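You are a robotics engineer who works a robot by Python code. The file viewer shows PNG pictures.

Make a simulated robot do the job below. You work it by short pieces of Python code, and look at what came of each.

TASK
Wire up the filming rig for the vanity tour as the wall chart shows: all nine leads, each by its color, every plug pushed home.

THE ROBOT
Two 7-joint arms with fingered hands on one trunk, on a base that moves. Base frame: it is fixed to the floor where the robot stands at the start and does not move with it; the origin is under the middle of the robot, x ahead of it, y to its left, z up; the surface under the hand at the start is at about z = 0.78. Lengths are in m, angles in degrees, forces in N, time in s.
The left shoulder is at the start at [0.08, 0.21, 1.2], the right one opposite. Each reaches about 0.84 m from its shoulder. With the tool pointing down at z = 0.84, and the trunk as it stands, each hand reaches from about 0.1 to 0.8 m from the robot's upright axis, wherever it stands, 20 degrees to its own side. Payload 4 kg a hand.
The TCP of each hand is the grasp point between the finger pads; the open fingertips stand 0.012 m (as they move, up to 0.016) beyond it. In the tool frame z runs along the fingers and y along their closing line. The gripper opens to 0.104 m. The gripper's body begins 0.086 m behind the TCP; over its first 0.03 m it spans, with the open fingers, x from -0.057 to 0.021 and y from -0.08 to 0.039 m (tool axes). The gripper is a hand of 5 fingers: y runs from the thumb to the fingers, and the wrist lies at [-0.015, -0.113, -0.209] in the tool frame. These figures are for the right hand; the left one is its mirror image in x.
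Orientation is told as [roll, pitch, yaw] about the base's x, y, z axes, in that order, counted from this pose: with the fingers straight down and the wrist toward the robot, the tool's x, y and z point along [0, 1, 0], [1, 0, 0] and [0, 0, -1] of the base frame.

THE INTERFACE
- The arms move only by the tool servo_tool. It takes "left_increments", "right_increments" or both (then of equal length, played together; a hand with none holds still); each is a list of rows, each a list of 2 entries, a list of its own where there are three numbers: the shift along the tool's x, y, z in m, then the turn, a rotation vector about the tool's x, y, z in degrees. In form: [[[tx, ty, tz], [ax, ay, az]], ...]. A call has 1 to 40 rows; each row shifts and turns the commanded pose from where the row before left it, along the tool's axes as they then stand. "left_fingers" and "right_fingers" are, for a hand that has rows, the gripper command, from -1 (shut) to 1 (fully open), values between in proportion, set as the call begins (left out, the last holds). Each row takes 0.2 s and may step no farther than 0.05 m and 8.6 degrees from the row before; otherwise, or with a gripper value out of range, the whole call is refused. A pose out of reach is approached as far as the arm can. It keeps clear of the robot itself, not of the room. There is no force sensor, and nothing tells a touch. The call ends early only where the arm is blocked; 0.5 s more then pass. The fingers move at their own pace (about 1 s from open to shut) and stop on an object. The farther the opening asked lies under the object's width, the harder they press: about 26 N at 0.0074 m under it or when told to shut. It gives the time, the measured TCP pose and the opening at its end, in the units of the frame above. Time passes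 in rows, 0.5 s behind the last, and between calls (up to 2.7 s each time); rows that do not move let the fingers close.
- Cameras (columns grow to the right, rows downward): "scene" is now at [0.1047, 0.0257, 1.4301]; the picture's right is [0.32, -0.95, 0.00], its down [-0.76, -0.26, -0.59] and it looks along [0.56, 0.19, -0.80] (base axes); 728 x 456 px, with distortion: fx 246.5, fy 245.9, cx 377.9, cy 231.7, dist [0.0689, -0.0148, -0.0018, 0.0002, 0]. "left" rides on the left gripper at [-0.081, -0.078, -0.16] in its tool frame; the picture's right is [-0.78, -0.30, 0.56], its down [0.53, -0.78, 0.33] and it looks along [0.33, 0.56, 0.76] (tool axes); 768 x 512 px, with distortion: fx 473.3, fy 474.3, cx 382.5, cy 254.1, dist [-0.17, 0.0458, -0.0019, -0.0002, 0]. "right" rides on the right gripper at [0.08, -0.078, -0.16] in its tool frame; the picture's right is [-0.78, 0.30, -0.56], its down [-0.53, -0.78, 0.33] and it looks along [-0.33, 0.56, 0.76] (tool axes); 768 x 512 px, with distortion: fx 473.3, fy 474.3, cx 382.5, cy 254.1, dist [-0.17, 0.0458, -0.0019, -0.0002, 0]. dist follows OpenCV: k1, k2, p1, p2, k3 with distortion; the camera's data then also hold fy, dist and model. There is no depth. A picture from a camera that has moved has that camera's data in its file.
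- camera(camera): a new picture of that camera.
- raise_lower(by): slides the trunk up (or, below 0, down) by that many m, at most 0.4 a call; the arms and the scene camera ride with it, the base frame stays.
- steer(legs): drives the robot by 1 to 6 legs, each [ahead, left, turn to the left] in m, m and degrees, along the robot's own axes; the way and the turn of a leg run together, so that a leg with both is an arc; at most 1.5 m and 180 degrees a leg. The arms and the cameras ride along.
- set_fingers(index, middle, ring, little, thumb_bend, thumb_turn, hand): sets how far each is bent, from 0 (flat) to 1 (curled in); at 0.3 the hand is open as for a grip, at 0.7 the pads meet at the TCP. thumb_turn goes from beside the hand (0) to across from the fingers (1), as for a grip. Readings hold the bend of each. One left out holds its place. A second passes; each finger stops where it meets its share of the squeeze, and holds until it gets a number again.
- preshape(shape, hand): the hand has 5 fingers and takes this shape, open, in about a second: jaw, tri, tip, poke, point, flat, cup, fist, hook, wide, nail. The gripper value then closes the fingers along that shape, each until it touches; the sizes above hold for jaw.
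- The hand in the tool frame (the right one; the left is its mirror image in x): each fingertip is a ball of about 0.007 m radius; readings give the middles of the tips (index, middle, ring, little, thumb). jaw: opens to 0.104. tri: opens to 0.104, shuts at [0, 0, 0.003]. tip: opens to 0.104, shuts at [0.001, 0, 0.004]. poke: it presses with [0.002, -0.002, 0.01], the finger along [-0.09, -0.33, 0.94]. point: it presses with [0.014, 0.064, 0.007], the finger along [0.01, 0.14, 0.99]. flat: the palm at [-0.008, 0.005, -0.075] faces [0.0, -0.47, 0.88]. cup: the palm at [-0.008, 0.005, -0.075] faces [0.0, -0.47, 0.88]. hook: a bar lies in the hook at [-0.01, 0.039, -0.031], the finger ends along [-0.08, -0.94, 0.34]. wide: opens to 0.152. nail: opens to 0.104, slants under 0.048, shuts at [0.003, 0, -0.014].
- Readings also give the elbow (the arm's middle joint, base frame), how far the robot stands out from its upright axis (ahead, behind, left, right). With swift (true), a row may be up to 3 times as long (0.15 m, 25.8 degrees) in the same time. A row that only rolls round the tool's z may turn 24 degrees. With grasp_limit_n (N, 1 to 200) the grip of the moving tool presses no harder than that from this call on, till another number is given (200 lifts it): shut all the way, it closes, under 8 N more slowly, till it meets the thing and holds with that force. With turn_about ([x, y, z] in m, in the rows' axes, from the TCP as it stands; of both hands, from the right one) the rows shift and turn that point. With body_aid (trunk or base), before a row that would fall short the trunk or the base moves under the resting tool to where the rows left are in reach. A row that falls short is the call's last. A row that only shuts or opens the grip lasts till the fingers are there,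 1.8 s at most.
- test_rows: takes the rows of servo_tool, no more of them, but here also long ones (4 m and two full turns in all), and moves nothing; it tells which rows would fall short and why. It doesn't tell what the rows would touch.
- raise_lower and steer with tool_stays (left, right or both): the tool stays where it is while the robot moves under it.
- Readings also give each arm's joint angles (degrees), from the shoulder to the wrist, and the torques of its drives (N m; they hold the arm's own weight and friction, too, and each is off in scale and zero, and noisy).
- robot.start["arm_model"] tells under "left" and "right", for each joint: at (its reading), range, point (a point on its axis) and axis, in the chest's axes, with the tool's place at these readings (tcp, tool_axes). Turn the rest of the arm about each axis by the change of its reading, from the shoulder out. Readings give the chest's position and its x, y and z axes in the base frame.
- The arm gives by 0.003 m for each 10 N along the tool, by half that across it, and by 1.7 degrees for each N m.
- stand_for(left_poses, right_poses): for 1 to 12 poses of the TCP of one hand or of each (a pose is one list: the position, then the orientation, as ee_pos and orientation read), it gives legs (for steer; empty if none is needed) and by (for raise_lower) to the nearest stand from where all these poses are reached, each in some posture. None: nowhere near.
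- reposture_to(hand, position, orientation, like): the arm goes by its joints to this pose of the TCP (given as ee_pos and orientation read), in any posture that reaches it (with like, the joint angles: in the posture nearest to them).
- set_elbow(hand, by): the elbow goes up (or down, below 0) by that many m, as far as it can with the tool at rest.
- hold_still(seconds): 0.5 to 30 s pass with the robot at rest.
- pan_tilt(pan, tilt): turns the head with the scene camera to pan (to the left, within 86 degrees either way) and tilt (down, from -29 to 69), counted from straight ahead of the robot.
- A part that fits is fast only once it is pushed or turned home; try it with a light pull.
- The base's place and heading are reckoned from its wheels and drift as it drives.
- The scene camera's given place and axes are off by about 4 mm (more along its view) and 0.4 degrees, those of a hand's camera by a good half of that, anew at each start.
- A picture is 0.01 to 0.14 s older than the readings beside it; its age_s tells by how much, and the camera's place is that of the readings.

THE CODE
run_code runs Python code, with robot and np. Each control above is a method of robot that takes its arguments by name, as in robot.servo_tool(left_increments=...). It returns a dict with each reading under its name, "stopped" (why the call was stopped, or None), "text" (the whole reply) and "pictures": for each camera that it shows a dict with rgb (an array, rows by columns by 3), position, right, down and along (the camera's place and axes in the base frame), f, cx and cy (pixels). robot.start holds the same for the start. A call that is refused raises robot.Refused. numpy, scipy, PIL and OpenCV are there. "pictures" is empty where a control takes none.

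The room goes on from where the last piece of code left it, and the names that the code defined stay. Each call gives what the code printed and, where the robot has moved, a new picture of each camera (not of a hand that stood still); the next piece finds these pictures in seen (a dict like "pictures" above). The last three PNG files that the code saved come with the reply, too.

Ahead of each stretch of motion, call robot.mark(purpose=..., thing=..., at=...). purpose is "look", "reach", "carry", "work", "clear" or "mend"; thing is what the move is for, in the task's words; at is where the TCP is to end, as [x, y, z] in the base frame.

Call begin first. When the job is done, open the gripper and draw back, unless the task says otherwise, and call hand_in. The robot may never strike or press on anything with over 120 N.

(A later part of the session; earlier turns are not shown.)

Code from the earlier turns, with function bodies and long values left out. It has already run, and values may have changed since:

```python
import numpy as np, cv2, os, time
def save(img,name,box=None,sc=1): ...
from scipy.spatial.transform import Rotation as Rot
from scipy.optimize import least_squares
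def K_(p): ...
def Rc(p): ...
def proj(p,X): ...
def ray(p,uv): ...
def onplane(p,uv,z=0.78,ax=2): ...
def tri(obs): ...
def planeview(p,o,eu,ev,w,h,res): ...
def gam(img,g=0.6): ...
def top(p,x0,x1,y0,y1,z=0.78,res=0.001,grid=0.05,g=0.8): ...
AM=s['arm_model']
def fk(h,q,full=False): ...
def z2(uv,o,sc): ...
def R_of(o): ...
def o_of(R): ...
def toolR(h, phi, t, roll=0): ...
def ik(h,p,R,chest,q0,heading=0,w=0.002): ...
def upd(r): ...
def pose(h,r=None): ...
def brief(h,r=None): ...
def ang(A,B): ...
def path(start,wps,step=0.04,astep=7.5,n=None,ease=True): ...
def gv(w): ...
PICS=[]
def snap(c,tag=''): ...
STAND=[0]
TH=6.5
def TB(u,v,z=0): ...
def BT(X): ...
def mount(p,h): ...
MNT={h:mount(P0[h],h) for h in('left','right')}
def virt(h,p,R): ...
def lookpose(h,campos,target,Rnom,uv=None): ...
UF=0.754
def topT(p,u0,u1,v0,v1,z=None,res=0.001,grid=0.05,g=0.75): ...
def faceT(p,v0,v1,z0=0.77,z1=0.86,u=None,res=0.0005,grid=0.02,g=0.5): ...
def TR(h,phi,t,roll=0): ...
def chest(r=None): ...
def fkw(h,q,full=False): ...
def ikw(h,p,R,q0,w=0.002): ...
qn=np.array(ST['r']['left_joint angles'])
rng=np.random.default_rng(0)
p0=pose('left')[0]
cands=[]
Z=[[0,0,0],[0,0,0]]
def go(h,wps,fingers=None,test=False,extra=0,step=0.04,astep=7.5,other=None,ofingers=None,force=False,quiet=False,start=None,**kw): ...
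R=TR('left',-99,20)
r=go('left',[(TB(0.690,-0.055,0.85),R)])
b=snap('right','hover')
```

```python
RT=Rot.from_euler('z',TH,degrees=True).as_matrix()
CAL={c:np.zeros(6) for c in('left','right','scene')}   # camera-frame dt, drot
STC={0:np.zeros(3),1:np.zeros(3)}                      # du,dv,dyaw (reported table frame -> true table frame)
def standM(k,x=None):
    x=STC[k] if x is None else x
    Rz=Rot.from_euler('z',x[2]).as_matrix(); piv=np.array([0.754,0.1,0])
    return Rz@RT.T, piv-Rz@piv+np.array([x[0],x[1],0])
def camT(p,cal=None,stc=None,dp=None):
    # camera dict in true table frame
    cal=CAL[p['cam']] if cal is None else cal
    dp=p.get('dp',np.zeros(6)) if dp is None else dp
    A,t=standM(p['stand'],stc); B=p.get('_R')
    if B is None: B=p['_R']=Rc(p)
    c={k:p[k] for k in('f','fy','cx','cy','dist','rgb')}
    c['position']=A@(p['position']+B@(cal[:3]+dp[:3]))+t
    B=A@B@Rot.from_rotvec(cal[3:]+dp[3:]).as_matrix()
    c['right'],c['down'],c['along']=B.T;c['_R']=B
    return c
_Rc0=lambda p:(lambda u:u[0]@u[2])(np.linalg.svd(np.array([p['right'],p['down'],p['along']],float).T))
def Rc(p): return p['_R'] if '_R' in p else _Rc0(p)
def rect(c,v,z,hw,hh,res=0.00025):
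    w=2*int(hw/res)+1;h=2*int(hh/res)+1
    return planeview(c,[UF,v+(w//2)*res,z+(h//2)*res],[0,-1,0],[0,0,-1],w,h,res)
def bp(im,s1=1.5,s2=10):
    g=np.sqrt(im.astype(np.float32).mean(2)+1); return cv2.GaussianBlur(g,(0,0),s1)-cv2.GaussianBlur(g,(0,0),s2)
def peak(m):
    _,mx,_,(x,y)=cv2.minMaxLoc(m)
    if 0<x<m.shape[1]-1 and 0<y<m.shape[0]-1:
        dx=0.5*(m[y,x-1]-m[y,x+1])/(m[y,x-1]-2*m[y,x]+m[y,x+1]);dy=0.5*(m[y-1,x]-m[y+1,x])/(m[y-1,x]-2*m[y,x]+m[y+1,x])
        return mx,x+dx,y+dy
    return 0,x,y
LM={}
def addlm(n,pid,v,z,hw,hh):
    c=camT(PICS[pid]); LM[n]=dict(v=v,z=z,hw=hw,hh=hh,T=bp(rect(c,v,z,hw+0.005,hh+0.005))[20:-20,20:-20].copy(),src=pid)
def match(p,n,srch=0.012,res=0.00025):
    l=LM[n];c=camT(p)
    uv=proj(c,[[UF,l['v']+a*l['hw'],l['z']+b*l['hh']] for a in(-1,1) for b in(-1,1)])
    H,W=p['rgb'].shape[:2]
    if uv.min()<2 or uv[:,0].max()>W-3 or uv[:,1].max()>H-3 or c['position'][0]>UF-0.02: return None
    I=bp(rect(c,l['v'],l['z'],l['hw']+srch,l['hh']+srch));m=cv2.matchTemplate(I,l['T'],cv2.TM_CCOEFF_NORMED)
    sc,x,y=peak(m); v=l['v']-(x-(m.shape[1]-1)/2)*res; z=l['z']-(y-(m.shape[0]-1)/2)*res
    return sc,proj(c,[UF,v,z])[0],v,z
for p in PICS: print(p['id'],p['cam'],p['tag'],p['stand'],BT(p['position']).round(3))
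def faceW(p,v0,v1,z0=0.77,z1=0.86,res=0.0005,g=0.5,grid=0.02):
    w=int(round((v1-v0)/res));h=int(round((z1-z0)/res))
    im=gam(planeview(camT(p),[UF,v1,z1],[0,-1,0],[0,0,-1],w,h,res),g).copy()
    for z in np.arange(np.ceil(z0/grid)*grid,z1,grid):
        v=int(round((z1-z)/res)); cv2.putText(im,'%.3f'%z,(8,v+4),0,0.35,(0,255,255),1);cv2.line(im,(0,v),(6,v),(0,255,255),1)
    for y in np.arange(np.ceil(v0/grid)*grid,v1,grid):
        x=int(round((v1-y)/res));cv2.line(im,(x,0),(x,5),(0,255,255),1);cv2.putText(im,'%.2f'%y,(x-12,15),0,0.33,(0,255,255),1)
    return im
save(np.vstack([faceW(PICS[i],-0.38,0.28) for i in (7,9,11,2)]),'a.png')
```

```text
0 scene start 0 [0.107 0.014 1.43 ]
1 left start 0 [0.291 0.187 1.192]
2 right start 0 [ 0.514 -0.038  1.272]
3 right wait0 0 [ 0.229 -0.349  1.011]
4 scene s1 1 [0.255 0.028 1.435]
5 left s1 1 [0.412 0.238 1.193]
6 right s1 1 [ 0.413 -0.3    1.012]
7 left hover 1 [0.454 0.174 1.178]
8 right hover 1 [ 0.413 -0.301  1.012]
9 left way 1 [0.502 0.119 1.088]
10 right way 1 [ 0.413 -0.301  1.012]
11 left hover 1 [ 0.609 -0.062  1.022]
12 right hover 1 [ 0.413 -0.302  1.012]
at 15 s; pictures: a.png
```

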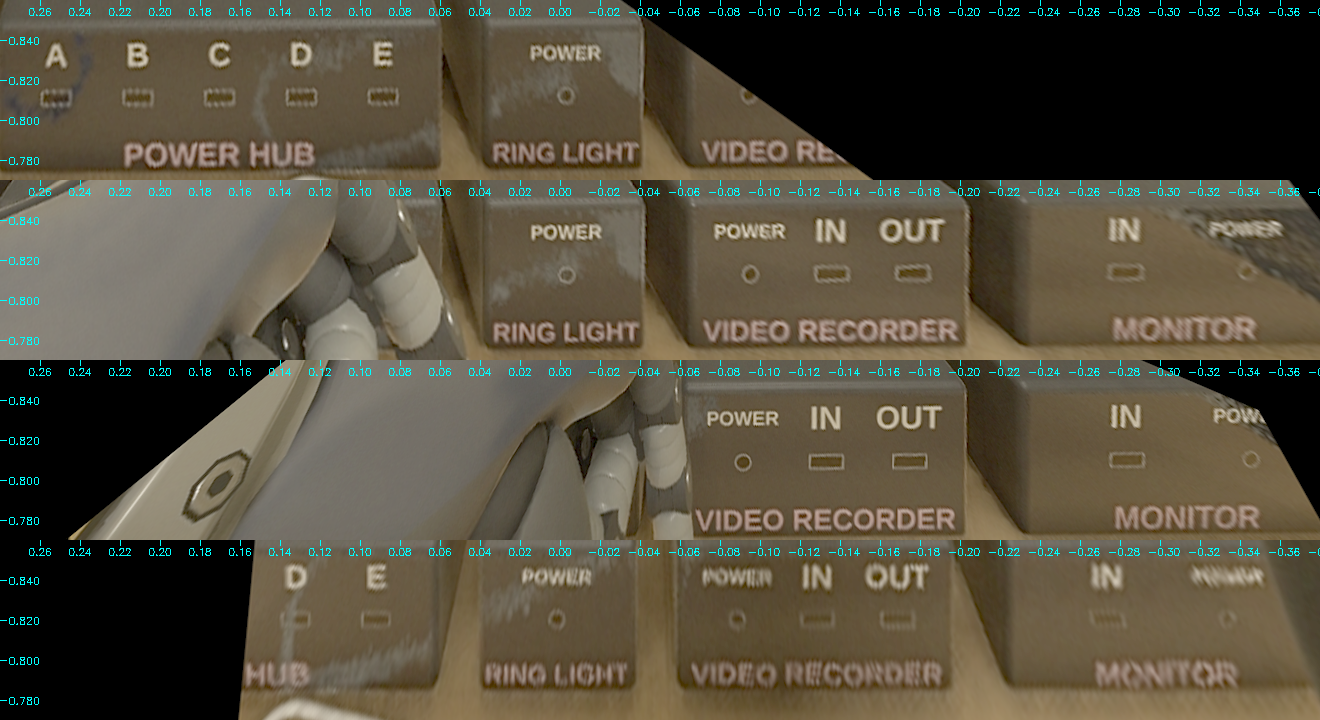

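```python
for n,v in zip('ABCDE',(0.252,0.211,0.170,0.1295,0.0885)): addlm('t'+n,7,v,0.8325,0.009,0.009)
addlm('hubP',7,0.19,0.783,0.028,0.008);addlm('hubH',7,0.14,0.783,0.018,0.008)
addlm('ringP',9,-0.003,0.834,0.02,0.007);addlm('ringN',9,-0.003,0.784,0.036,0.007)
addlm('monI',9,-0.282,0.835,0.011,0.009);addlm('monN',9,-0.312,0.786,0.036,0.008)
addlm('recP',11,-0.091,0.831,0.02,0.007);addlm('recI',11,-0.133,0.831,0.011,0.009);addlm('recO',11,-0.174,0.831,0.018,0.009)
addlm('recV',11,-0.089,0.780,0.019,0.007);addlm('recR',11,-0.155,0.780,0.04,0.007)
addlm('camP',5,0.374,0.832,0.019,0.007);addlm('camV',5,0.333,0.832,0.019,0.007);addlm('camN',5,0.373,0.782,0.035,0.008)
OBS={}
def observe(p,srch=0.014,thr=0.68,verbose=True):
    o={}
    for n in LM:
        m=match(p,n,srch)
        if m and m[0]>thr: o[n]=m
    if o:
        d=np.array([[m[2]-LM[n]['v'],m[3]-LM[n]['z']] for n,m in o.items()])
        if verbose: print(p['id'],p['cam'],' '.join('%s(%.2f %.1f %.1f)'%(n,m[0],a[0]*1e3,a[1]*1e3) for (n,m),a in zip(o.items(),d)))
    OBS[p['id']]={n:m[1] for n,m in o.items()}
    return o
for p in PICS:
    if p['cam']!='scene' and p['id'] not in(8,10,12): observe(p)
XOBS={}  # free 3D points: name -> list of (pid,uv)
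XP={}
def BA(cams=('left','right'),verbose=True,pids=None):
    ids=[i for i in (pids or OBS) if OBS[i] or any(i==j for o in XOBS.values() for j,_ in o)]
    names=list(LM);stands=sorted({PICS[i]['stand'] for i in ids});xn=list(XOBS)
    x0=np.r_[np.concatenate([CAL[c] for c in cams]),np.concatenate([STC[k] for k in stands]),np.array([[LM[n]['v'],LM[n]['z']] for n in names]).ravel(),np.concatenate([PICS[i].get('dp',np.zeros(6)) for i in ids]),np.array([XP[n] for n in xn]).ravel()]
    a=6*len(cams);b=a+3*len(stands);c_=b+2*len(names);d=c_+6*len(ids)
    lm0=x0[b:c_].copy();st0=x0[a:b].copy()
    sg=np.r_[[0.002]*3,[np.radians(0.2)]*3];sp=np.r_[[0.0003]*3,[np.radians(0.06)]*3]
    idx={i:[names.index(n) for n in OBS[i]] for i in ids};uvs={i:np.array(list(OBS[i].values())).reshape(-1,2) for i in ids}
    def f(x,det=False):
        res=[];L=x[b:c_].reshape(-1,2);L=np.c_[np.full(len(L),UF),L];out={};cs={}
        for k,i in enumerate(ids):
            p=PICS[i];j=cams.index(p['cam']);s_=stands.index(p['stand'])
            c=cs[i]=camT(p,x[6*j:6*j+6],x[a+3*s_:a+3*s_+3],x[c_+6*k:c_+6*k+6])
            if idx[i]:
                e=proj(c,L[idx[i]])-uvs[i];out[i]=e;e=e/0.25;res.append((e/(1+(e**2).sum(1,keepdims=True)/9)**0.45).ravel())
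        for k,n in enumerate(xn):
            for i,uv in XOBS[n]:
                if i in cs: e=proj(cs[i],x[d+3*k:d+3*k+3])[0]-uv;out[(n,i)]=e;res.append(e/0.5)
        if det: return out
        res+=[x[:a]/np.tile(sg,len(cams)),x[c_:d]/np.tile(sp,len(ids)),(x[b:c_]-lm0)/0.02,(x[a:b]-st0)/np.tile([0.03,0.03,0.05],len(stands)),[(L[names.index('ringP'),1]-0.0)/0.0001]]
        return np.concatenate(res)
    r=least_squares(f,x0,x_scale=0.001,max_nfev=25);x=r.x
    cov=np.linalg.inv(r.jac.T@r.jac);sd=np.sqrt(np.diag(cov))
    for j,c in enumerate(cams):
        CAL[c]=x[6*j:6*j+6].copy()
        if verbose: print(c,(CAL[c][:3]*1e3).round(2),np.degrees(CAL[c][3:]).round(3),'sd',(sd[6*j:6*j+3]*1e3).round(2),np.degrees(sd[6*j+3:6*j+6]).round(3))
    for j,k in enumerate(stands):
        STC[k]=x[a+3*j:a+3*j+3].copy()
        if verbose: print('stand',k,(STC[k][:2]*1e3).round(2),np.degrees(STC[k][2]).round(3),'sd',(sd[a+3*j:a+3*j+2]*1e3).round(2))
    for j,n in enumerate(names): LM[n]['v'],LM[n]['z']=x[b+2*j:b+2*j+2]
    for k,i in enumerate(ids): PICS[i]['dp']=x[c_+6*k:c_+6*k+6].copy()
    for k,n in enumerate(xn): XP[n]=x[d+3*k:d+3*k+3].copy()
    out=f(x,True)
    if verbose:
        print('z sd',round(sd[b+1]*1e3,2),'rms',{i:round(float(np.sqrt(np.median((e**2).sum(-1)))),2) for i,e in out.items()})
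    return out
out=BA()
print({n:(round(l['v'],4),round(l['z'],4)) for n,l in LM.items()})
for i in OBS: print(i,(PICS[i].get('dp',np.zeros(6))*[1e3,1e3,1e3,57.3,57.3,57.3]).round(2))
```

```text
1 left tA(0.97 -0.9 2.4) tB(0.97 -0.5 2.2) tC(0.97 -0.2 1.9) tD(0.98 -0.0 1.8) tE(0.97 0.3 1.7) hubP(0.94 -0.3 2.3) hubH(0.93 -0.0 2.0) camV(0.95 0.1 3.2)
2 right tD(0.93 2.5 8.6) tE(0.92 3.2 8.5) ringP(0.85 4.7 7.7) ringN(0.81 4.7 9.0) monI(0.95 8.8 6.6) monN(0.82 9.2 7.4) recP(0.71 2.8 10.7) recI(0.93 4.3 10.4) recO(0.87 5.9 10.4) recV(0.77 2.8 13.0)
3 right tA(0.84 9.0 7.6) tB(0.87 8.8 7.3) tC(0.89 8.8 7.2) tD(0.91 8.8 6.8) tE(0.91 9.0 6.6) hubP(0.82 9.0 7.4) hubH(0.78 9.2 7.2) ringP(0.80 9.0 5.8) ringN(0.86 9.3 6.1) recI(0.92 7.0 8.4) recO(0.93 7.9 8.2) recV(0.90 6.1 10.0) recR(0.82 7.6 9.5) camP(0.73 10.5 8.9) camV(0.73 10.4 8.6) camN(0.78 10.7 9.0)
5 left tA(0.99 -1.5 -0.7) tB(0.98 -1.4 -0.8) tC(0.98 -1.3 -0.9) tD(0.97 -1.2 -1.0) tE(0.96 -1.1 -1.1) hubP(0.96 -1.3 -0.9) hubH(0.97 -1.2 -1.0) camP(1.00 0.0 0.0) camV(1.00 -0.0 0.0) camN(1.00 0.0 0.0)
6 right tA(0.85 9.0 9.0) tB(0.88 8.8 8.8) tC(0.91 8.7 8.5) tD(0.91 8.7 8.1) tE(0.95 8.6 7.8) hubP(0.85 9.2 8.6) hubH(0.82 9.1 8.2) ringP(0.90 8.6 6.8) ringN(0.92 8.8 7.1) monI(0.91 8.4 5.1) recP(0.89 5.1 9.7) recI(0.98 6.1 9.4) recV(0.95 5.3 10.9) recR(0.76 6.6 10.5) camP(0.72 11.3 10.3) camV(0.71 11.0 10.0) camN(0.72 11.5 10.3)
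7 left tA(1.00 0.0 0.0) tB(1.00 -0.0 0.0) tC(1.00 0.0 0.0) tD(1.00 0.0 0.0) tE(1.00 -0.0 0.0) hubP(1.00 -0.0 0.0) hubH(1.00 0.0 0.0) ringP(0.94 0.3 -0.4) ringN(0.96 0.3 -0.1) recV(0.91 -2.7 4.3)
9 left ringP(1.00 0.0 0.0) ringN(1.00 -0.0 -0.0) monI(1.00 0.0 0.0) monN(1.00 -0.0 0.0) recP(0.90 -3.5 3.5) recI(0.96 -2.5 3.5) recO(0.94 -1.6 3.4) recV(0.91 -3.5 4.5) recR(0.86 -1.9 4.4)
11 left monI(0.92 -0.7 -3.3) monN(0.87 -1.3 -4.1) recP(1.00 -0.0 0.0) recI(1.00 0.0 0.0) recO(1.00 0.0 0.0) recV(1.00 -0.0 -0.0) recR(1.00 -0.0 0.0)
left [-1.55 -2.06  0.53] [-0.099  0.059  0.029] sd [0.83 1.03 0.9 ] [0.093 0.089 0.075]
right [-1.51  2.57 -0.02] [-0.129  0.134 -0.145] sd [1.13 0.87 1.  ] [0.1   0.083 0.094]
stand 0 [ 3.62 -0.16] -0.226 sd [0.93 1.  ]
stand 1 [ 3.83 -0.21] -0.256 sd [0.96 0.86]
z sd 1.1 rms {1: 0.04, 2: 0.07, 3: 0.04, 5: 0.03, 6: 0.04, 7: 0.03, 9: 0.05, 11: 0.04}
{'tA': (np.float64(0.2504), np.float64(0.8395)), 'tB': (np.float64(0.2103), np.float64(0.8392)), 'tC': (np.float64(0.1701), np.float64(0.8389)), 'tD': (np.float64(0.1303), np.float64(0.8387)), 'tE': (np.float64(0.09), np.float64(0.8384)), 'hubP': (np.float64(0.1897), np.float64(0.7903)), 'hubH': (np.float64(0.1406), np.float64(0.79)), 'ringP': (np.float64(-0.0), np.float64(0.839)), 'ringN': (np.float64(-0.0001), np.float64(0.7898)), 'monI': (np.float64(-0.2761), np.float64(0.8383)), 'monN': (np.float64(-0.3062), np.float64(0.7896)), 'recP': (np.float64(-0.0901), np.float64(0.8389)), 'recI': (np.float64(-0.1307), np.float64(0.8386)), 'recO': (np.float64(-0.1704), np.float64(0.8384)), 'recV': (np.float64(-0.0882), np.float64(0.7897)), 'recR': (np.float64(-0.152), np.float64(0.7891)), 'camP': (np.float64(0.3714), np.float64(0.8402)), 'camV': (np.float64(0.3313), np.float64(0.84)), 'camN': (np.float64(0.3704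), np.float64(0.791))}
1 [ 0.    0.01  0.   -0.    0.01 -0.02]
2 [ 0.04  0.05 -0.11 -0.   -0.01 -0.04]
3 [ 0.11 -0.06  0.05  0.01  0.08  0.04]
5 [-0.08 -0.09 -0.07  0.04 -0.02 -0.02]
6 [-0.19  0.07  0.06 -0.02 -0.06 -0.02]
7 [ 0.1   0.1   0.01 -0.03  0.03  0.04]
9 [-0.07  0.2   0.05 -0.05 -0.01  0.01]
11 [ 0.02 -0.25  0.02  0.03 -0.   -0.01]
at 15 s; pictures: none, as the robot has not moved
```

```python
for n,l in list(LM.items()): addlm(n,l['src'],l['v'],l['z'],l['hw'],l['hh'])
for p in PICS:
    if p['cam']!='scene' and p['id'] not in(8,10,12): observe(p,0.006,verbose=False)
out=BA()
def crop(p,X,hw=60,sc=5,g=0.6,hh=None):
    hh=hh or hw
    uv=proj(camT(p),X)[0];x0,y0=int(uv[0]-hw),int(uv[1]-hh)
    M=np.array([[sc,0,-sc*x0+(sc-1)/2],[0,sc,-sc*y0+(sc-1)/2]],float)
    return gam(cv2.warpAffine(p['rgb'],M,(2*hw*sc,2*hh*sc),flags=cv2.INTER_CUBIC),g),M
save(np.vstack([faceW(PICS[11],-0.2,-0.05,0.775,0.86,res=0.000125,grid=0.01)]),'a.png')
ims=[crop(PICS[11],[0.688,-0.06,0.785],75,5)[0],crop(PICS[9],[0.688,-0.06,0.785],37,10)[0]]
ims[1]=cv2.resize(ims[1],(750,750))
save(np.hstack(ims),'b.png')
```

```text
left [-1.58 -2.25  0.31] [-0.101  0.05   0.031] sd [0.83 1.03 0.9 ] [0.093 0.089 0.075]
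right [-1.35  2.46 -0.12] [-0.123  0.138 -0.15 ] sd [1.13 0.87 0.99] [0.099 0.083 0.094]
stand 0 [ 3.61 -0.12] -0.238 sd [0.93 1.  ]
stand 1 [ 3.82 -0.19] -0.262 sd [0.96 0.86]
z sd 1.1 rms {1: 0.04, 2: 0.05, 3: 0.04, 5: 0.04, 6: 0.04, 7: 0.04, 9: 0.06, 11: 0.04}
at 15 s; pictures: a.png, b.png
```

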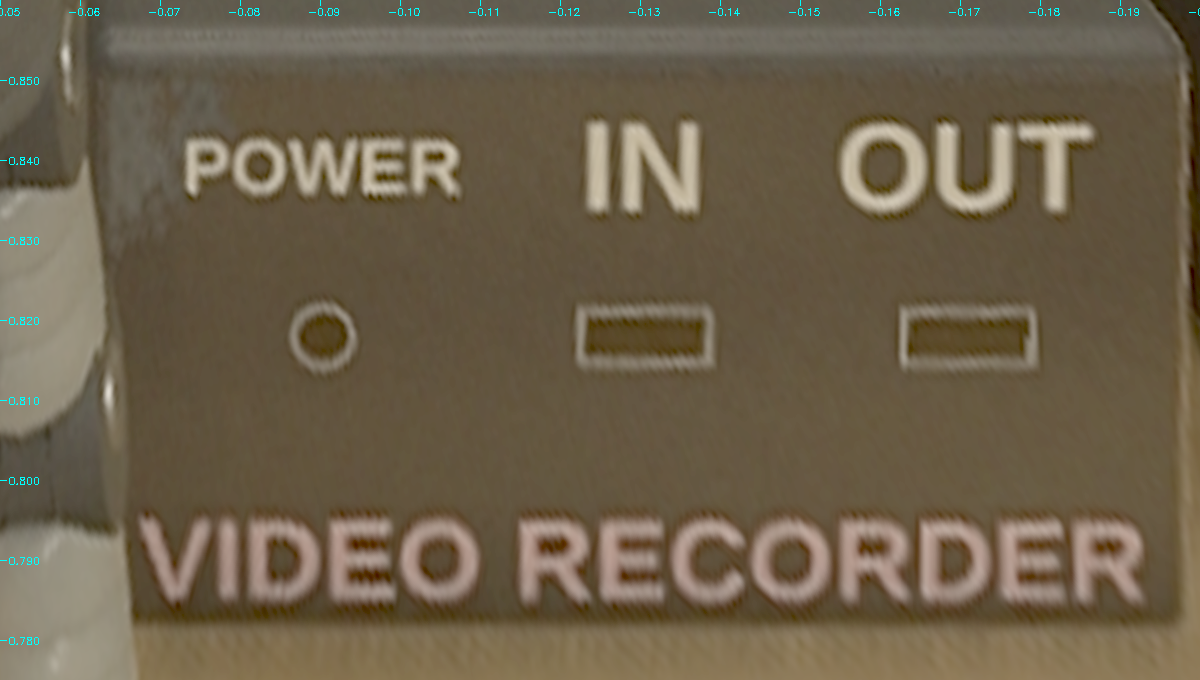

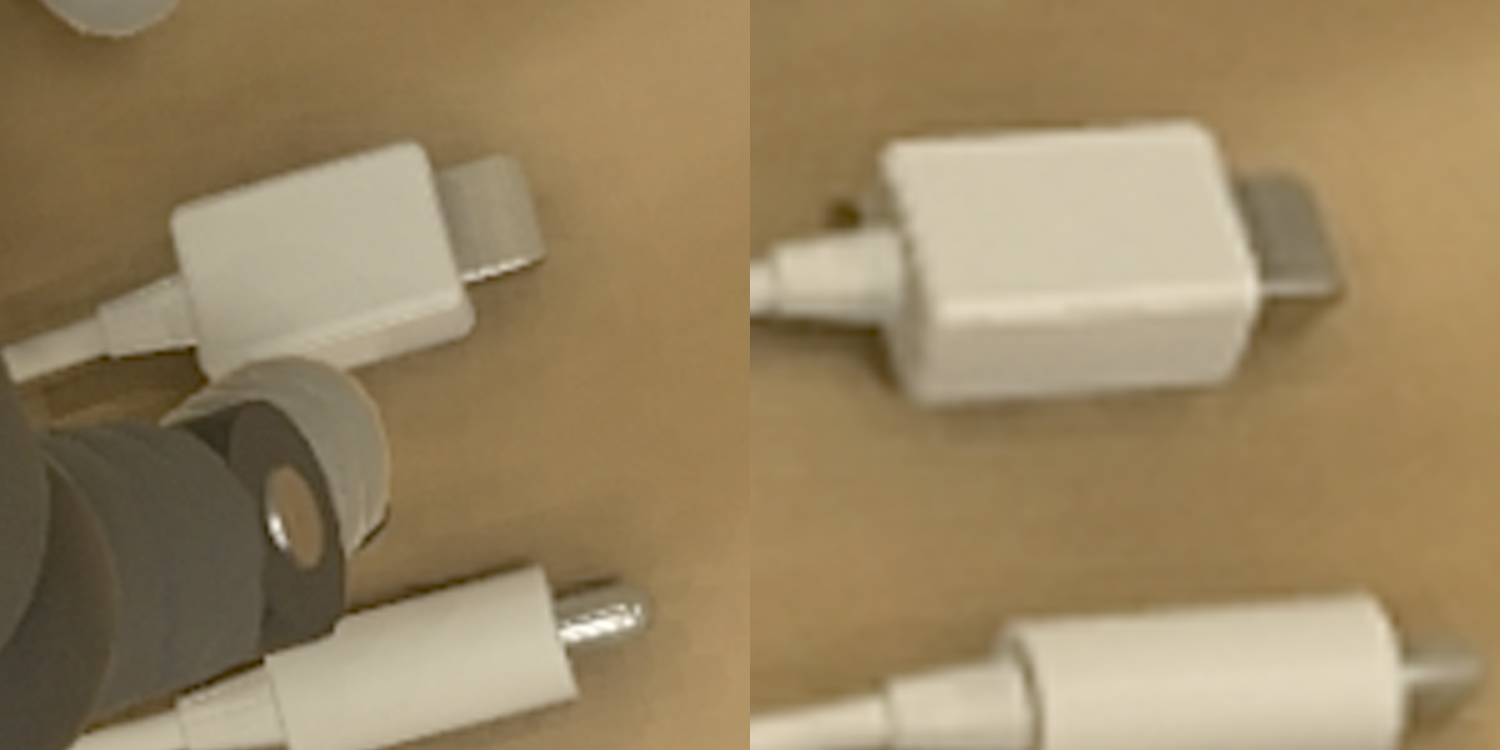

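```python
from scipy.ndimage import map_coordinates
def sph(n=5):
    o=[]
    for a in np.linspace(0,np.pi/2,n):
        for b in np.linspace(0,np.pi/2,n): o.append([np.cos(a)*np.cos(b),np.cos(a)*np.sin(b),np.sin(a)])
    return np.unique(np.round(o,6),axis=0)
SP=sph(4);SG=np.array([[a,b,c] for a in(-1,1) for b in(-1,1) for c in(-1,1)])
CA=np.linspace(0,2*np.pi,40,endpoint=False)
def ring_(x,r): return np.c_[np.full(40,x),r*np.cos(CA),r*np.sin(CA)]
def rbox(c,h,r): return (np.array(c)+SG[:,None,:]*((np.array(h)-r)+r*SP[None])).reshape(-1,3)
def parts(kind,d):
    if kind=='flat':
        L,W,H,rr,pl,pw,ph,ch,rl,r1,r2=d
        body=rbox([-L/2,0,0],[L/2,W/2,H/2],rr)
        pin=np.array([[x,a*(pw/2-k),b*(ph/2-k)] for x,k in((0,0),(pl-1.6*ch,0),(pl,ch)) for a in(-1,1) for b in(-1,1)])
    else:
        L,D,pl,pd,rl,r1,r2=d
        body=np.vstack([ring_(-L,D/2),ring_(0,D/2)])
        pin=np.vstack([ring_(0,pd/2)]+[ring_(pl-pd/2+pd/2*np.sin(a),pd/2*np.cos(a)) for a in np.linspace(0,1.5,6)])
    rel=np.vstack([ring_(-L,r1),ring_(-L-rl,r2)])
    return [body,pin,rel]
DIM={'usb':('flat',np.array([27,19,10,1.2,9,12,4.5,0.8,10,3.5,2.7])*1e-3),'bar':('round',np.array([27,13,9.5,5.5,10,3.5,2.7])*1e-3)}
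def PR(x): return Rot.from_euler('ZYX',x[3:6]).as_matrix()   # yaw, pitch(down +), roll
def toolT(p,h):
    A,t=standM(p['stand']);a,R=pose(h,p['r']);return A@a+t,A@R
def fingmask(p,h,c):
    tp,R=toolT(p,h);tips=np.array(p['r'][h+'_fingertips']);m=np.zeros(p['rgb'].shape[:2],np.uint8)
    for tip,dr,rad in((tips[0],np.array([0,0.70,-0.71]),0.0083),(tips[4],np.array([0,-0.5,-0.87]),0.009)):
        for k in np.arange(0,0.05,0.002):
            X=tp+R@(tip+dr*k);uv=proj(c,X)[0];dd=np.linalg.norm(X-c['position'])
            cv2.circle(m,(int(round(uv[0])),int(round(uv[1]))),int(round((rad+0.05*k)*c['f']/dd+1)),1,-1)
    return m
def contour(c,kind,d,t,R,sp=1.5):
    PP=parts(kind,d);UV=[proj(c,t+P@R.T) for P in PP];HI=[cv2.convexHull(u.astype(np.float32),returnPoints=False).ravel() for u in UV]
    cx=(R.T@(c['position']-t))[0];S=[]
    for k in range(3):
        u=UV[k];h=HI[k];cen=u[h].mean(0);acc=0
        for i,j in zip(h,np.roll(h,-1)):
            e=u[j]-u[i];l=np.linalg.norm(e)
            if l<1e-6: continue
            n=np.array([e[1],-e[0]])/l
            if n@(u[i]-cen)<0:n=-n
            while acc<l:
                lam=acc/l;acc+=sp;q=u[i]+lam*e;ok=True
                xx=PP[k][i,0]*(1-lam)+PP[k][j,0]*lam
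                if k==1 and xx<0.0007: ok=False
                if k==2 and (xx>-d[0]-0.0007 or (xx<-d[0]-d[-3]+0.0005)): ok=False
                for m in range(3):
                    if m==k or not ok: continue
                    if cv2.pointPolygonTest(UV[m][HI[m]].astype(np.float32),(float(q[0]),float(q[1])),True)>-1.0:
                        front={(0,1):cx<0,(1,0):cx>0,(0,2):False,(2,0):False}.get((k,m),False)
                        if not front: ok=False
                if ok:S.append((k,i,j,lam,q[0],q[1],n[0],n[1]))
            acc-=l
    return np.array(S)
def edges(img,S,rg):
    ts=np.arange(-rg-1,rg+1.01,0.25);q=S[:,4:6];n=S[:,6:8];tg=np.c_[-n[:,1],n[:,0]]
    pr=0
    for o in(-0.8,0,0.8):
        X=q[:,None]+ts[None,:,None]*n[:,None]+o*tg[:,None]
        pr=pr+np.stack([map_coordinates(img[...,k],[X[...,1],X[...,0]],order=1,mode='nearest') for k in range(3)],-1)/3
    g=np.linalg.norm(pr[:,4:]-pr[:,:-4],axis=-1);tt=ts[2:-2]
    g=cv2.GaussianBlur(g.astype(np.float32),(5,1),1.0,sigmaY=1e-3)
    gw=g*np.exp(-0.5*(tt/(0.8*rg))**2);i=gw[:,1:-1].argmax(1)+1;ar=np.arange(len(S))
    a,b,c=g[ar,i-1],g[ar,i],g[ar,i+1];den=a-2*b+c
    off=tt[i]+0.25*np.clip(np.where(den<-1e-6,0.5*(a-c)/np.minimum(den,-1e-6),0),-2,2)
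    return off,b
def prep(p):
    if '_lab' not in p:
        l=cv2.cvtColor(gam(p['rgb'],0.8).astype(np.float32)/255,cv2.COLOR_RGB2Lab);l[...,1:]=cv2.GaussianBlur(l[...,1:],(0,0),0.6);p['_lab']=l
    return p['_lab']
def fitplug(ps,key,x0,sig=None,dsig=None,rgs=(6,4,3,2,1.5,1.5),frame=None,masks=('left','right'),verbose=True,wpart=(1,0.8,0.4),xprior=None):
    # x: pos(3), yaw,pitch,roll ; frame(p)->(t,R) of the frame in which x is given (default table)
    kind,d0=DIM[key];d=d0.copy();x=np.array(x0,float);xp=x.copy() if xprior is None else np.array(xprior,float)
    sig=np.array([0.02,0.02,0.02,0.5,0.5,0.5] if sig is None else sig,float)
    if kind=='round': sig[5]=1e-4
    cs=[camT(p) for p in ps];fr=[frame(p) if frame else (np.zeros(3),np.eye(3)) for p in ps]
    ms=[sum(fingmask(p,h,c) for h in masks if p['r'][h+'_shape']!='jaw') if masks else 0 for p,c in zip(ps,cs)]
    for rg in rgs:
        data=[]
        for p,c,(ft,fR),m in zip(ps,cs,fr,ms):
            S=contour(c,kind,d,ft+fR@x[:3],fR@PR(x));H,W=p['rgb'].shape[:2]
            S=S[(S[:,4]>3)&(S[:,4]<W-4)&(S[:,5]>3)&(S[:,5]<H-4)]
            if not np.isscalar(m): S=S[m[S[:,5].round().astype(int),S[:,4].round().astype(int)]==0]
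            off,st=edges(prep(p),S,rg);w=np.clip((st-1.5)/6,0,1)*np.array(wpart)[S[:,0].astype(int)]
            data.append((S,S[:,4:6]+off[:,None]*S[:,6:8],w))
        def f(y,det=False):
            xx=y[:6];dd=y[6:] if dsig is not None else d;PP=parts(kind,dd);of=np.cumsum([0]+[len(P) for P in PP]);V=np.vstack(PP);res=[];raw=[]
            for c,(ft,fR),(S,Y,w) in zip(cs,fr,data):
                k=S[:,0].astype(int);X=V[of[k]+S[:,1].astype(int)]*(1-S[:,3:4])+V[of[k]+S[:,2].astype(int)]*S[:,3:4]
                e=((proj(c,ft+(xx[:3]+X@PR(xx).T)@fR.T)-Y)*S[:,6:8]).sum(1);raw.append(e);sc=max(0.4,rg/4)
                res.append(w*np.sign(e)*np.sqrt(np.log1p((e/sc)**2))*sc/0.7)
            if det: return raw
            res.append((xx-xp)/sig)
            if dsig is not None: res.append((dd-d0)/dsig)
            return np.concatenate(res)
        y=np.r_[x,d] if dsig is not None else x
        r=least_squares(f,y,x_scale=np.r_[[1e-3]*3,[0.05]*3,[1e-3]*(len(y)-6)],max_nfev=12);x=r.x[:6]
        if dsig is not None: d=r.x[6:]
    raw=f(r.x,True);sd=np.sqrt(np.diag(np.linalg.inv(r.jac.T@r.jac)))
    if verbose:
        print(key,'pos',(x[:3]*1e3).round(1),'ypr',np.degrees(x[3:]).round(1),'sd',(sd[:3]*1e3).round(2),np.degrees(sd[3:6]).round(1),'med|e|',[round(float(np.median(abs(e[w>0.3]))),2) for e,(_,_,w) in zip(raw,data)],'n',[int((w>0.3).sum()) for _,_,w in data])
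        if dsig is not None: print('  dims',(d*1e3).round(2),'sd',(sd[6:]*1e3).round(2))
    ims=[]
    for p,c,(ft,fR),(S,Y,w) in zip(ps,cs,fr,data):
        t=ft+fR@x[:3];R=fR@PR(x);cen=t+R@[-0.010,0,0];hw=int(0.036*c['f']/np.linalg.norm(cen-c['position']))+4;sc=max(2,int(round(230/hw)))
        im,M=crop(p,cen,hw,sc,0.65);im=im.copy()
        for q in contour(c,kind,d,t,R,2.5)[:,4:6]: cv2.circle(im,tuple(np.round(M@[q[0],q[1],1]).astype(int).tolist()),1,(0,255,255),-1)
        ims.append(cv2.resize(im,(440,440),interpolation=cv2.INTER_AREA))
    return x,d,np.hstack(ims)
x,d,im1=fitplug([PICS[i] for i in(11,9,12)],'usb',[0.705,-0.073,0.787,np.radians(-99),0,0],sig=[.02,.02,.02,.5,.02,.02],dsig=0.002)
xu,du=x,d
x,d,im2=fitplug([PICS[i] for i in(11,9,12)],'bar',[0.664,-0.062,0.7885,np.radians(-102),0,0],sig=[.02,.02,.02,.5,.02,.02],dsig=0.002)
xb,db=x,d
save(np.vstack([im1,im2]),'a.png')
save(crop(PICS[12],[0.69,-0.055,0.88],90,5)[0],'b.png')
```

```text
usb pos [697.2 -74.1 790.2] ypr [-105.8    0.7   -0.3] sd [0.16 0.22 0.31] [0.6 0.8 0.9] med|e| [0.09, 0.19, 0.23] n [94, 78, 53]
  dims [27.68 18.55  3.98  2.28  9.11 11.95  6.66 -0.35  9.75  2.12  0.82] sd [0.26 0.22 0.69 0.37 0.35 0.63 1.16 0.72 1.98 0.61 0.62]
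bar pos [659.8 -63.2 786.6] ypr [-105.6   -0.2    0. ] sd [0.11 0.14 0.32] [0.4 0.8 0. ] med|e| [0.11, 0.2, 0.46] n [75, 39, 32]
  dims [24.16 19.13  9.48  1.17 10.    3.5   2.65] sd [0.36 0.2  1.99 0.26 2.   2.   1.98]
at 15 s; pictures: a.png, b.png
```

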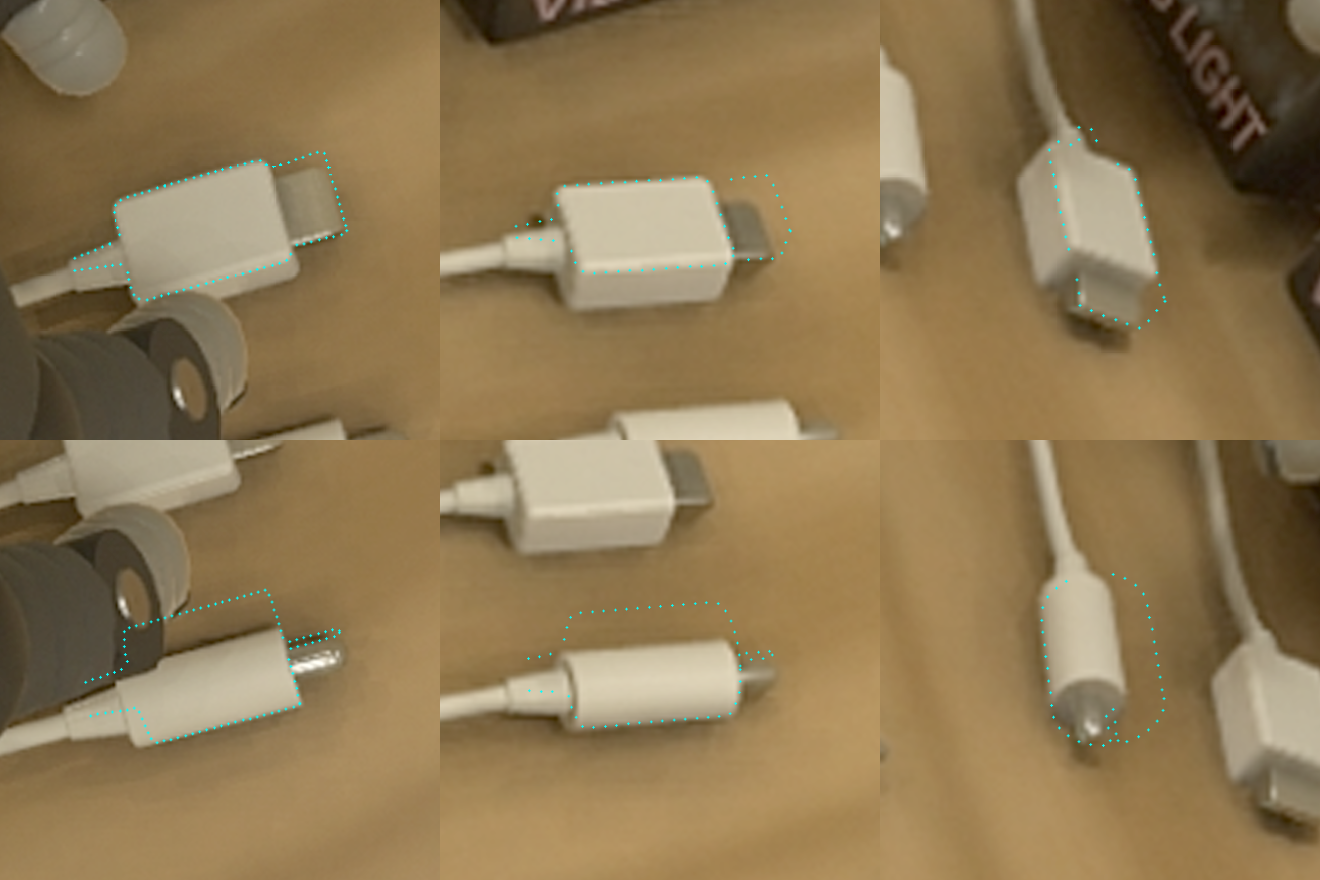

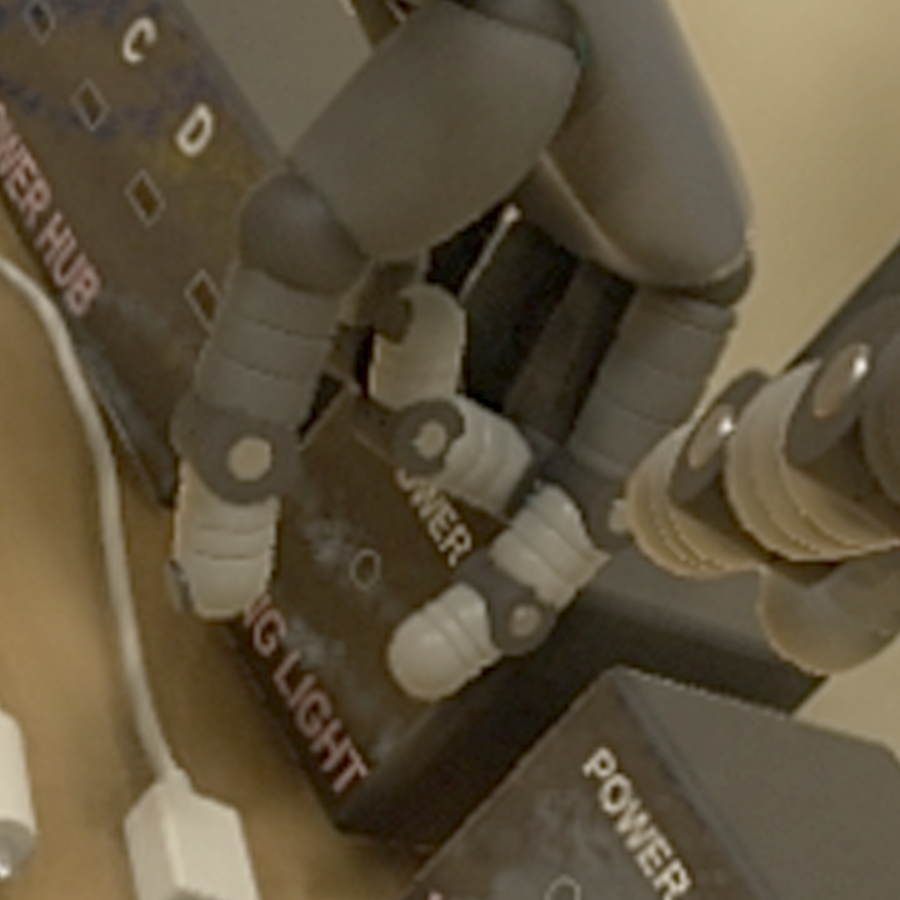

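```python
def grads(p):
    if '_g' not in p:
        l=cv2.GaussianBlur(prep(p),(0,0),0.8)*np.array([1,1.5,1.5],np.float32);p['_g']=(cv2.Sobel(l,cv2.CV_32F,1,0)/8,cv2.Sobel(l,cv2.CV_32F,0,1)/8)
    return p['_g']
def escore(p,S,du,m=None):
    gx,gy=grads(p);H,W=gx.shape[:2]
    X=np.round(S[None,:,4:6]+du[:,None]).astype(int);X[...,0]=X[...,0].clip(0,W-1);X[...,1]=X[...,1].clip(0,H-1)
    g=np.linalg.norm(gx[X[...,1],X[...,0]]*S[None,:,6:7]+gy[X[...,1],X[...,0]]*S[None,:,7:8],axis=-1)
    g=np.minimum(g,5.0)
    if m is not None and not np.isscalar(m): g=np.where(m[X[...,1],X[...,0]]>0,1.8,g)
    return g.mean(1)
def coarse(p,key,x0,rad=0.012,yaws=range(-15,16,3),pitches=(0,),frame=None,axes=(0,1),masks=('left','right')):
    kind,d=DIM[key];c=camT(p);ft,fR=frame(p) if frame else (np.zeros(3),np.eye(3));best=(-1,)
    m=sum(fingmask(p,h,c) for h in masks if p['r'][h+'_shape']!='jaw')
    g=np.arange(-rad,rad+1e-6,0.0005);G=np.zeros((len(g)**2,3));G[:,axes[0]]=np.repeat(g,len(g));G[:,axes[1]]=np.tile(g,len(g))
    x0=np.array(x0,float);du=proj(c,ft+(x0[:3]+G)@fR.T)-proj(c,ft+fR@x0[:3])
    for a in yaws:
      for b in pitches:
        x=x0.copy();x[3]+=np.radians(a);x[4]+=np.radians(b)
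        S=contour(c,kind,d,ft+fR@x[:3],fR@PR(x),2.0);sc=escore(p,S,du,m);i=sc.argmax()
        if sc[i]>best[0]: x[:3]+=G[i];best=(sc[i],x)
    return best[1]
ZT=0.782
DIM['usb']=('flat',np.array([27,18.5,10.5,1.2,9,12,4.5,0.8,10,3.7,2.9])*1e-3)
DIM['bar']=('round',np.array([26,12.5,9.5,5.5,10,3.7,2.9])*1e-3)
ps=[PICS[i] for i in(11,9,12)]
x0=coarse(ps[0],'usb',[0.695,-0.073,0.7873,np.radians(-105),0,0]);print(x0)
xu,du,im1=fitplug(ps,'usb',x0,sig=[.02,.02,.02,.5,.02,.02],dsig=0.001,rgs=(2.5,2,1.5,1.5,1.5))
x0=coarse(ps[0],'bar',[0.656,-0.063,0.7883,np.radians(-105),0,0]);print(x0)
xb,db,im2=fitplug(ps,'bar',x0,sig=[.02,.02,.02,.5,.02,.02],dsig=0.001,rgs=(2.5,2,1.5,1.5,1.5))
save(np.vstack([im1,im2]),'a.png')
```

```text
[ 0.697  -0.074   0.7873 -1.8326  0.      0.    ]
usb pos [697.2 -73.9 785.5] ypr [-105.5    0.4    0.1] sd [0.13 0.13 0.21] [0.4 0.7 1. ] med|e| [0.13, 0.18, 0.14] n [117, 101, 62]
  dims [27.67 19.02 12.07  1.59  9.12 10.19  3.52  0.87  9.98  3.95  2.75] sd [0.22 0.29 0.47 0.38 0.29 0.45 0.73 0.36 0.99 0.44 0.39]
[ 0.6565 -0.062   0.7883 -1.8326  0.      0.    ]
bar pos [656.9 -62.6 785.2] ypr [-105.5    0.4    0. ] sd [0.09 0.11 0.25] [0.4 0.7 0. ] med|e| [0.12, 0.21, 0.14] n [111, 86, 56]
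  dims [27.52 12.79  8.24  5.22  9.98  3.81  2.7 ] sd [0.22 0.08 0.28 0.32 1.   0.52 0.57]
at 15 s; pictures: a.png
```

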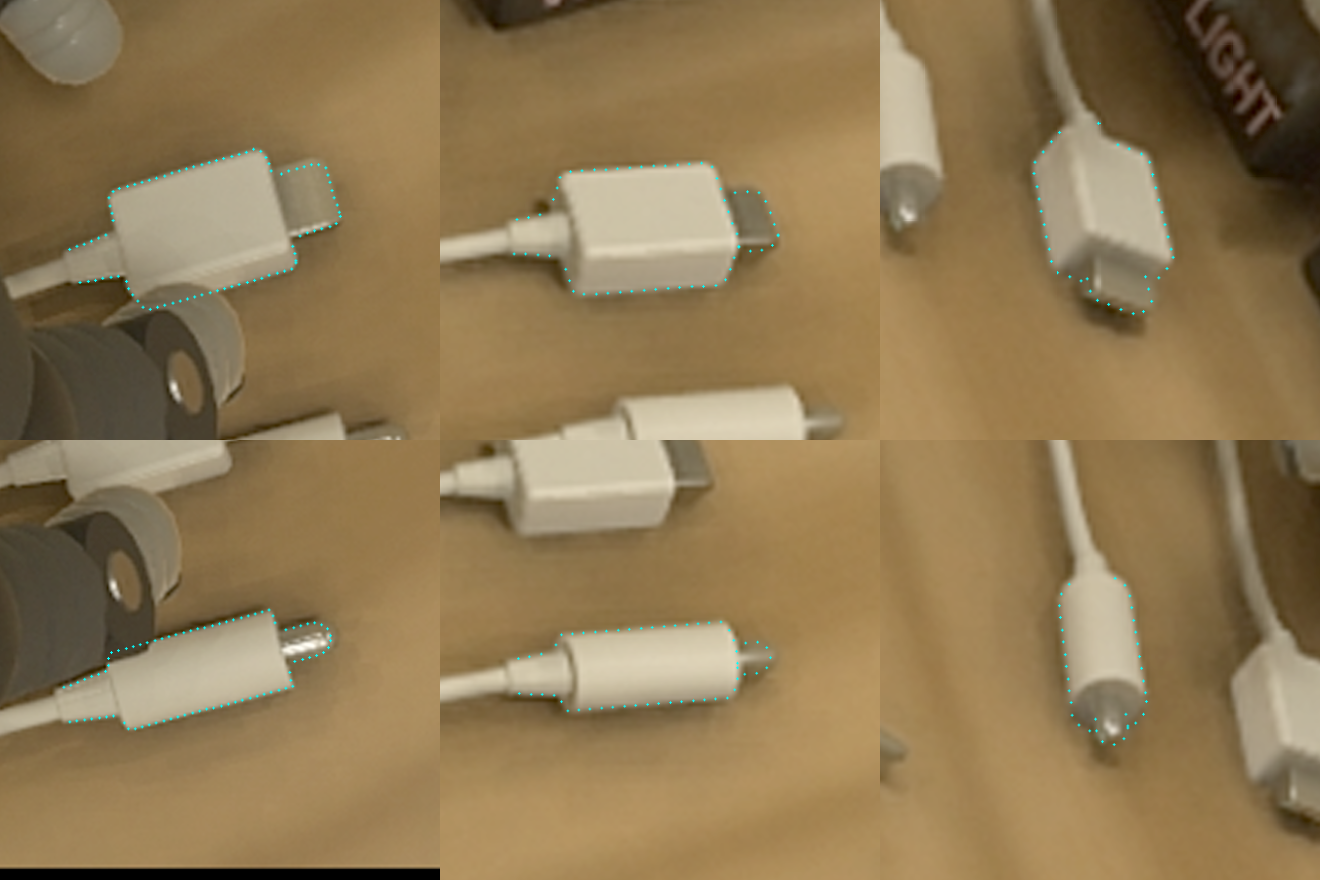

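```python
DIM['usb']=('flat',np.array([27.65,19.0,12.0,1.5,9.0,11.5,4.2,0.9,10,3.9,2.8])*1e-3)
DIM['bar']=('round',np.array([27.5,12.8,8.5,5.4,10,3.85,2.75])*1e-3)
for h in('left','right'):
    ts=[];Rs=[]
    for p in PICS:
        if p['cam']==h:
            tp,R=pose(h,p['r']);t=R.T@(p['position']-tp);M=R.T@Rc(p);ts.append(t);Rs.append(M)
            print(h,p['id'],(t*1e3).round(2),np.degrees(Rot.from_matrix(MNT[h][1].T@M).as_rotvec()).round(2),p.get('age_s'))
    MNT[h]=(np.mean(ts,0),Rot.from_matrix(Rs).mean().as_matrix());print(MNT[h])
a=robot.camera(camera='left')['pictures']['left'];print(a['position'],PICS[11]['position'],seen['left']['position'] if 'left' in seen else None)
print(open('now.json').read()[:1500])
```

```text
left 1 [ -80.28  -78.06 -158.79] [0. 0. 0.] 0.044
left 5 [ -80.24  -77.14 -157.69] [-0.15  0.06  0.08] 0.021
left 7 [ -80.45  -77.13 -160.13] [-0.23  0.16 -0.08] 0.03
left 9 [ -80.26  -78.82 -158.35] [-0.01  0.01  0.03] 0.049
left 11 [ -80.24  -77.96 -157.21] [-0.15  0.05 -0.02] 0.019
(array([-0.0803, -0.0778, -0.1584]), array([[-0.7755,  0.5351,  0.335 ],
       [-0.2958, -0.7767,  0.5561],
       [ 0.5578,  0.3322,  0.7606]]))
right 2 [  80.6   -79.28 -159.86] [0. 0. 0.] 0.043
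right 3 [  81.44  -80.12 -161.44] [ 0.01 -0.26 -0.02] 0.036
right 6 [  80.55  -79.2  -160.27] [-0.01 -0.13  0.02] 0.021
right 8 [  80.46  -79.22 -160.16] [-0.01 -0.13  0.02] 0.029
right 10 [  80.45  -78.66 -161.46] [ 0.03 -0.17  0.1 ] 0.049
right 12 [  80.95  -78.33 -161.43] [-0.12 -0.07  0.08] 0.019
(array([ 0.0807, -0.0791, -0.1608]), array([[-0.7767, -0.5342, -0.3337],
       [ 0.2956, -0.777 ,  0.5558],
       [-0.5562,  0.3331,  0.7614]]))
[0.6119 0.007  1.0225] [0.6119 0.007  1.0225] [0.6119 0.007  1.0225]
{"scene": "pics/032_scene", "right": "pics/032_right", "left": "pics/032_left"}
at 15 s; pictures: none, as the robot has not moved
```

```python
def hp(p):
    t,M=MNT[p['cam']];R=Rc(p)@M.T;a=p['position']-R@t;A,tt=standM(p['stand']);return A@a+tt,A@R
def toolT(p,h):
    if p['cam']==h: return hp(p)
    q=p.get('mate')
    if q is not None and q['cam']==h: return hp(q)
    A,t=standM(p['stand']);a,R=pose(h,p['r']);return A@a+t,A@R
def toB(p,R):
    A,t=standM(STAND[0]);return A.T@(np.array(p)-t),A.T@R
p=PICS[11];c=camT(p);tp,R=hp(p);print(tp,BT(pose('left')[0]))
im,M=crop(p,tp,100,4);im=im.copy()
tips=np.mean([PICS[i]['r']['left_fingertips'] for i in(9,11)],0);print(tips)
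for t in tips[[0,4]]:
    X=tp+R@t;uv=proj(c,X)[0];cv2.circle(im,tuple(np.round(M@[*uv,1]).astype(int).tolist()),int(4*0.007*c['f']/np.linalg.norm(X-c['position'])),(0,255,255),1)
p=PICS[12];c=camT(p);im2,M=crop(p,tp,50,8);im2=im2.copy()
for t in tips[[0,4]]:
    X=tp+R@t;uv=proj(c,X)[0];cv2.circle(im2,tuple(np.round(M@[*uv,1]).astype(int).tolist()),int(8*0.007*c['f']/np.linalg.norm(X-c['position'])),(0,255,255),1)
save(np.hstack([im,im2]),'a.png')
```

```text
[ 0.6928 -0.0536  0.8465] [ 0.69   -0.0535  0.8477]
[[-0.0002  0.0234  0.0043]
 [ 0.009  -0.0044 -0.0471]
 [ 0.0254 -0.0067 -0.0554]
 [ 0.0366 -0.0084 -0.0625]
 [ 0.     -0.0233  0.003 ]]
at 15 s; pictures: a.png
```

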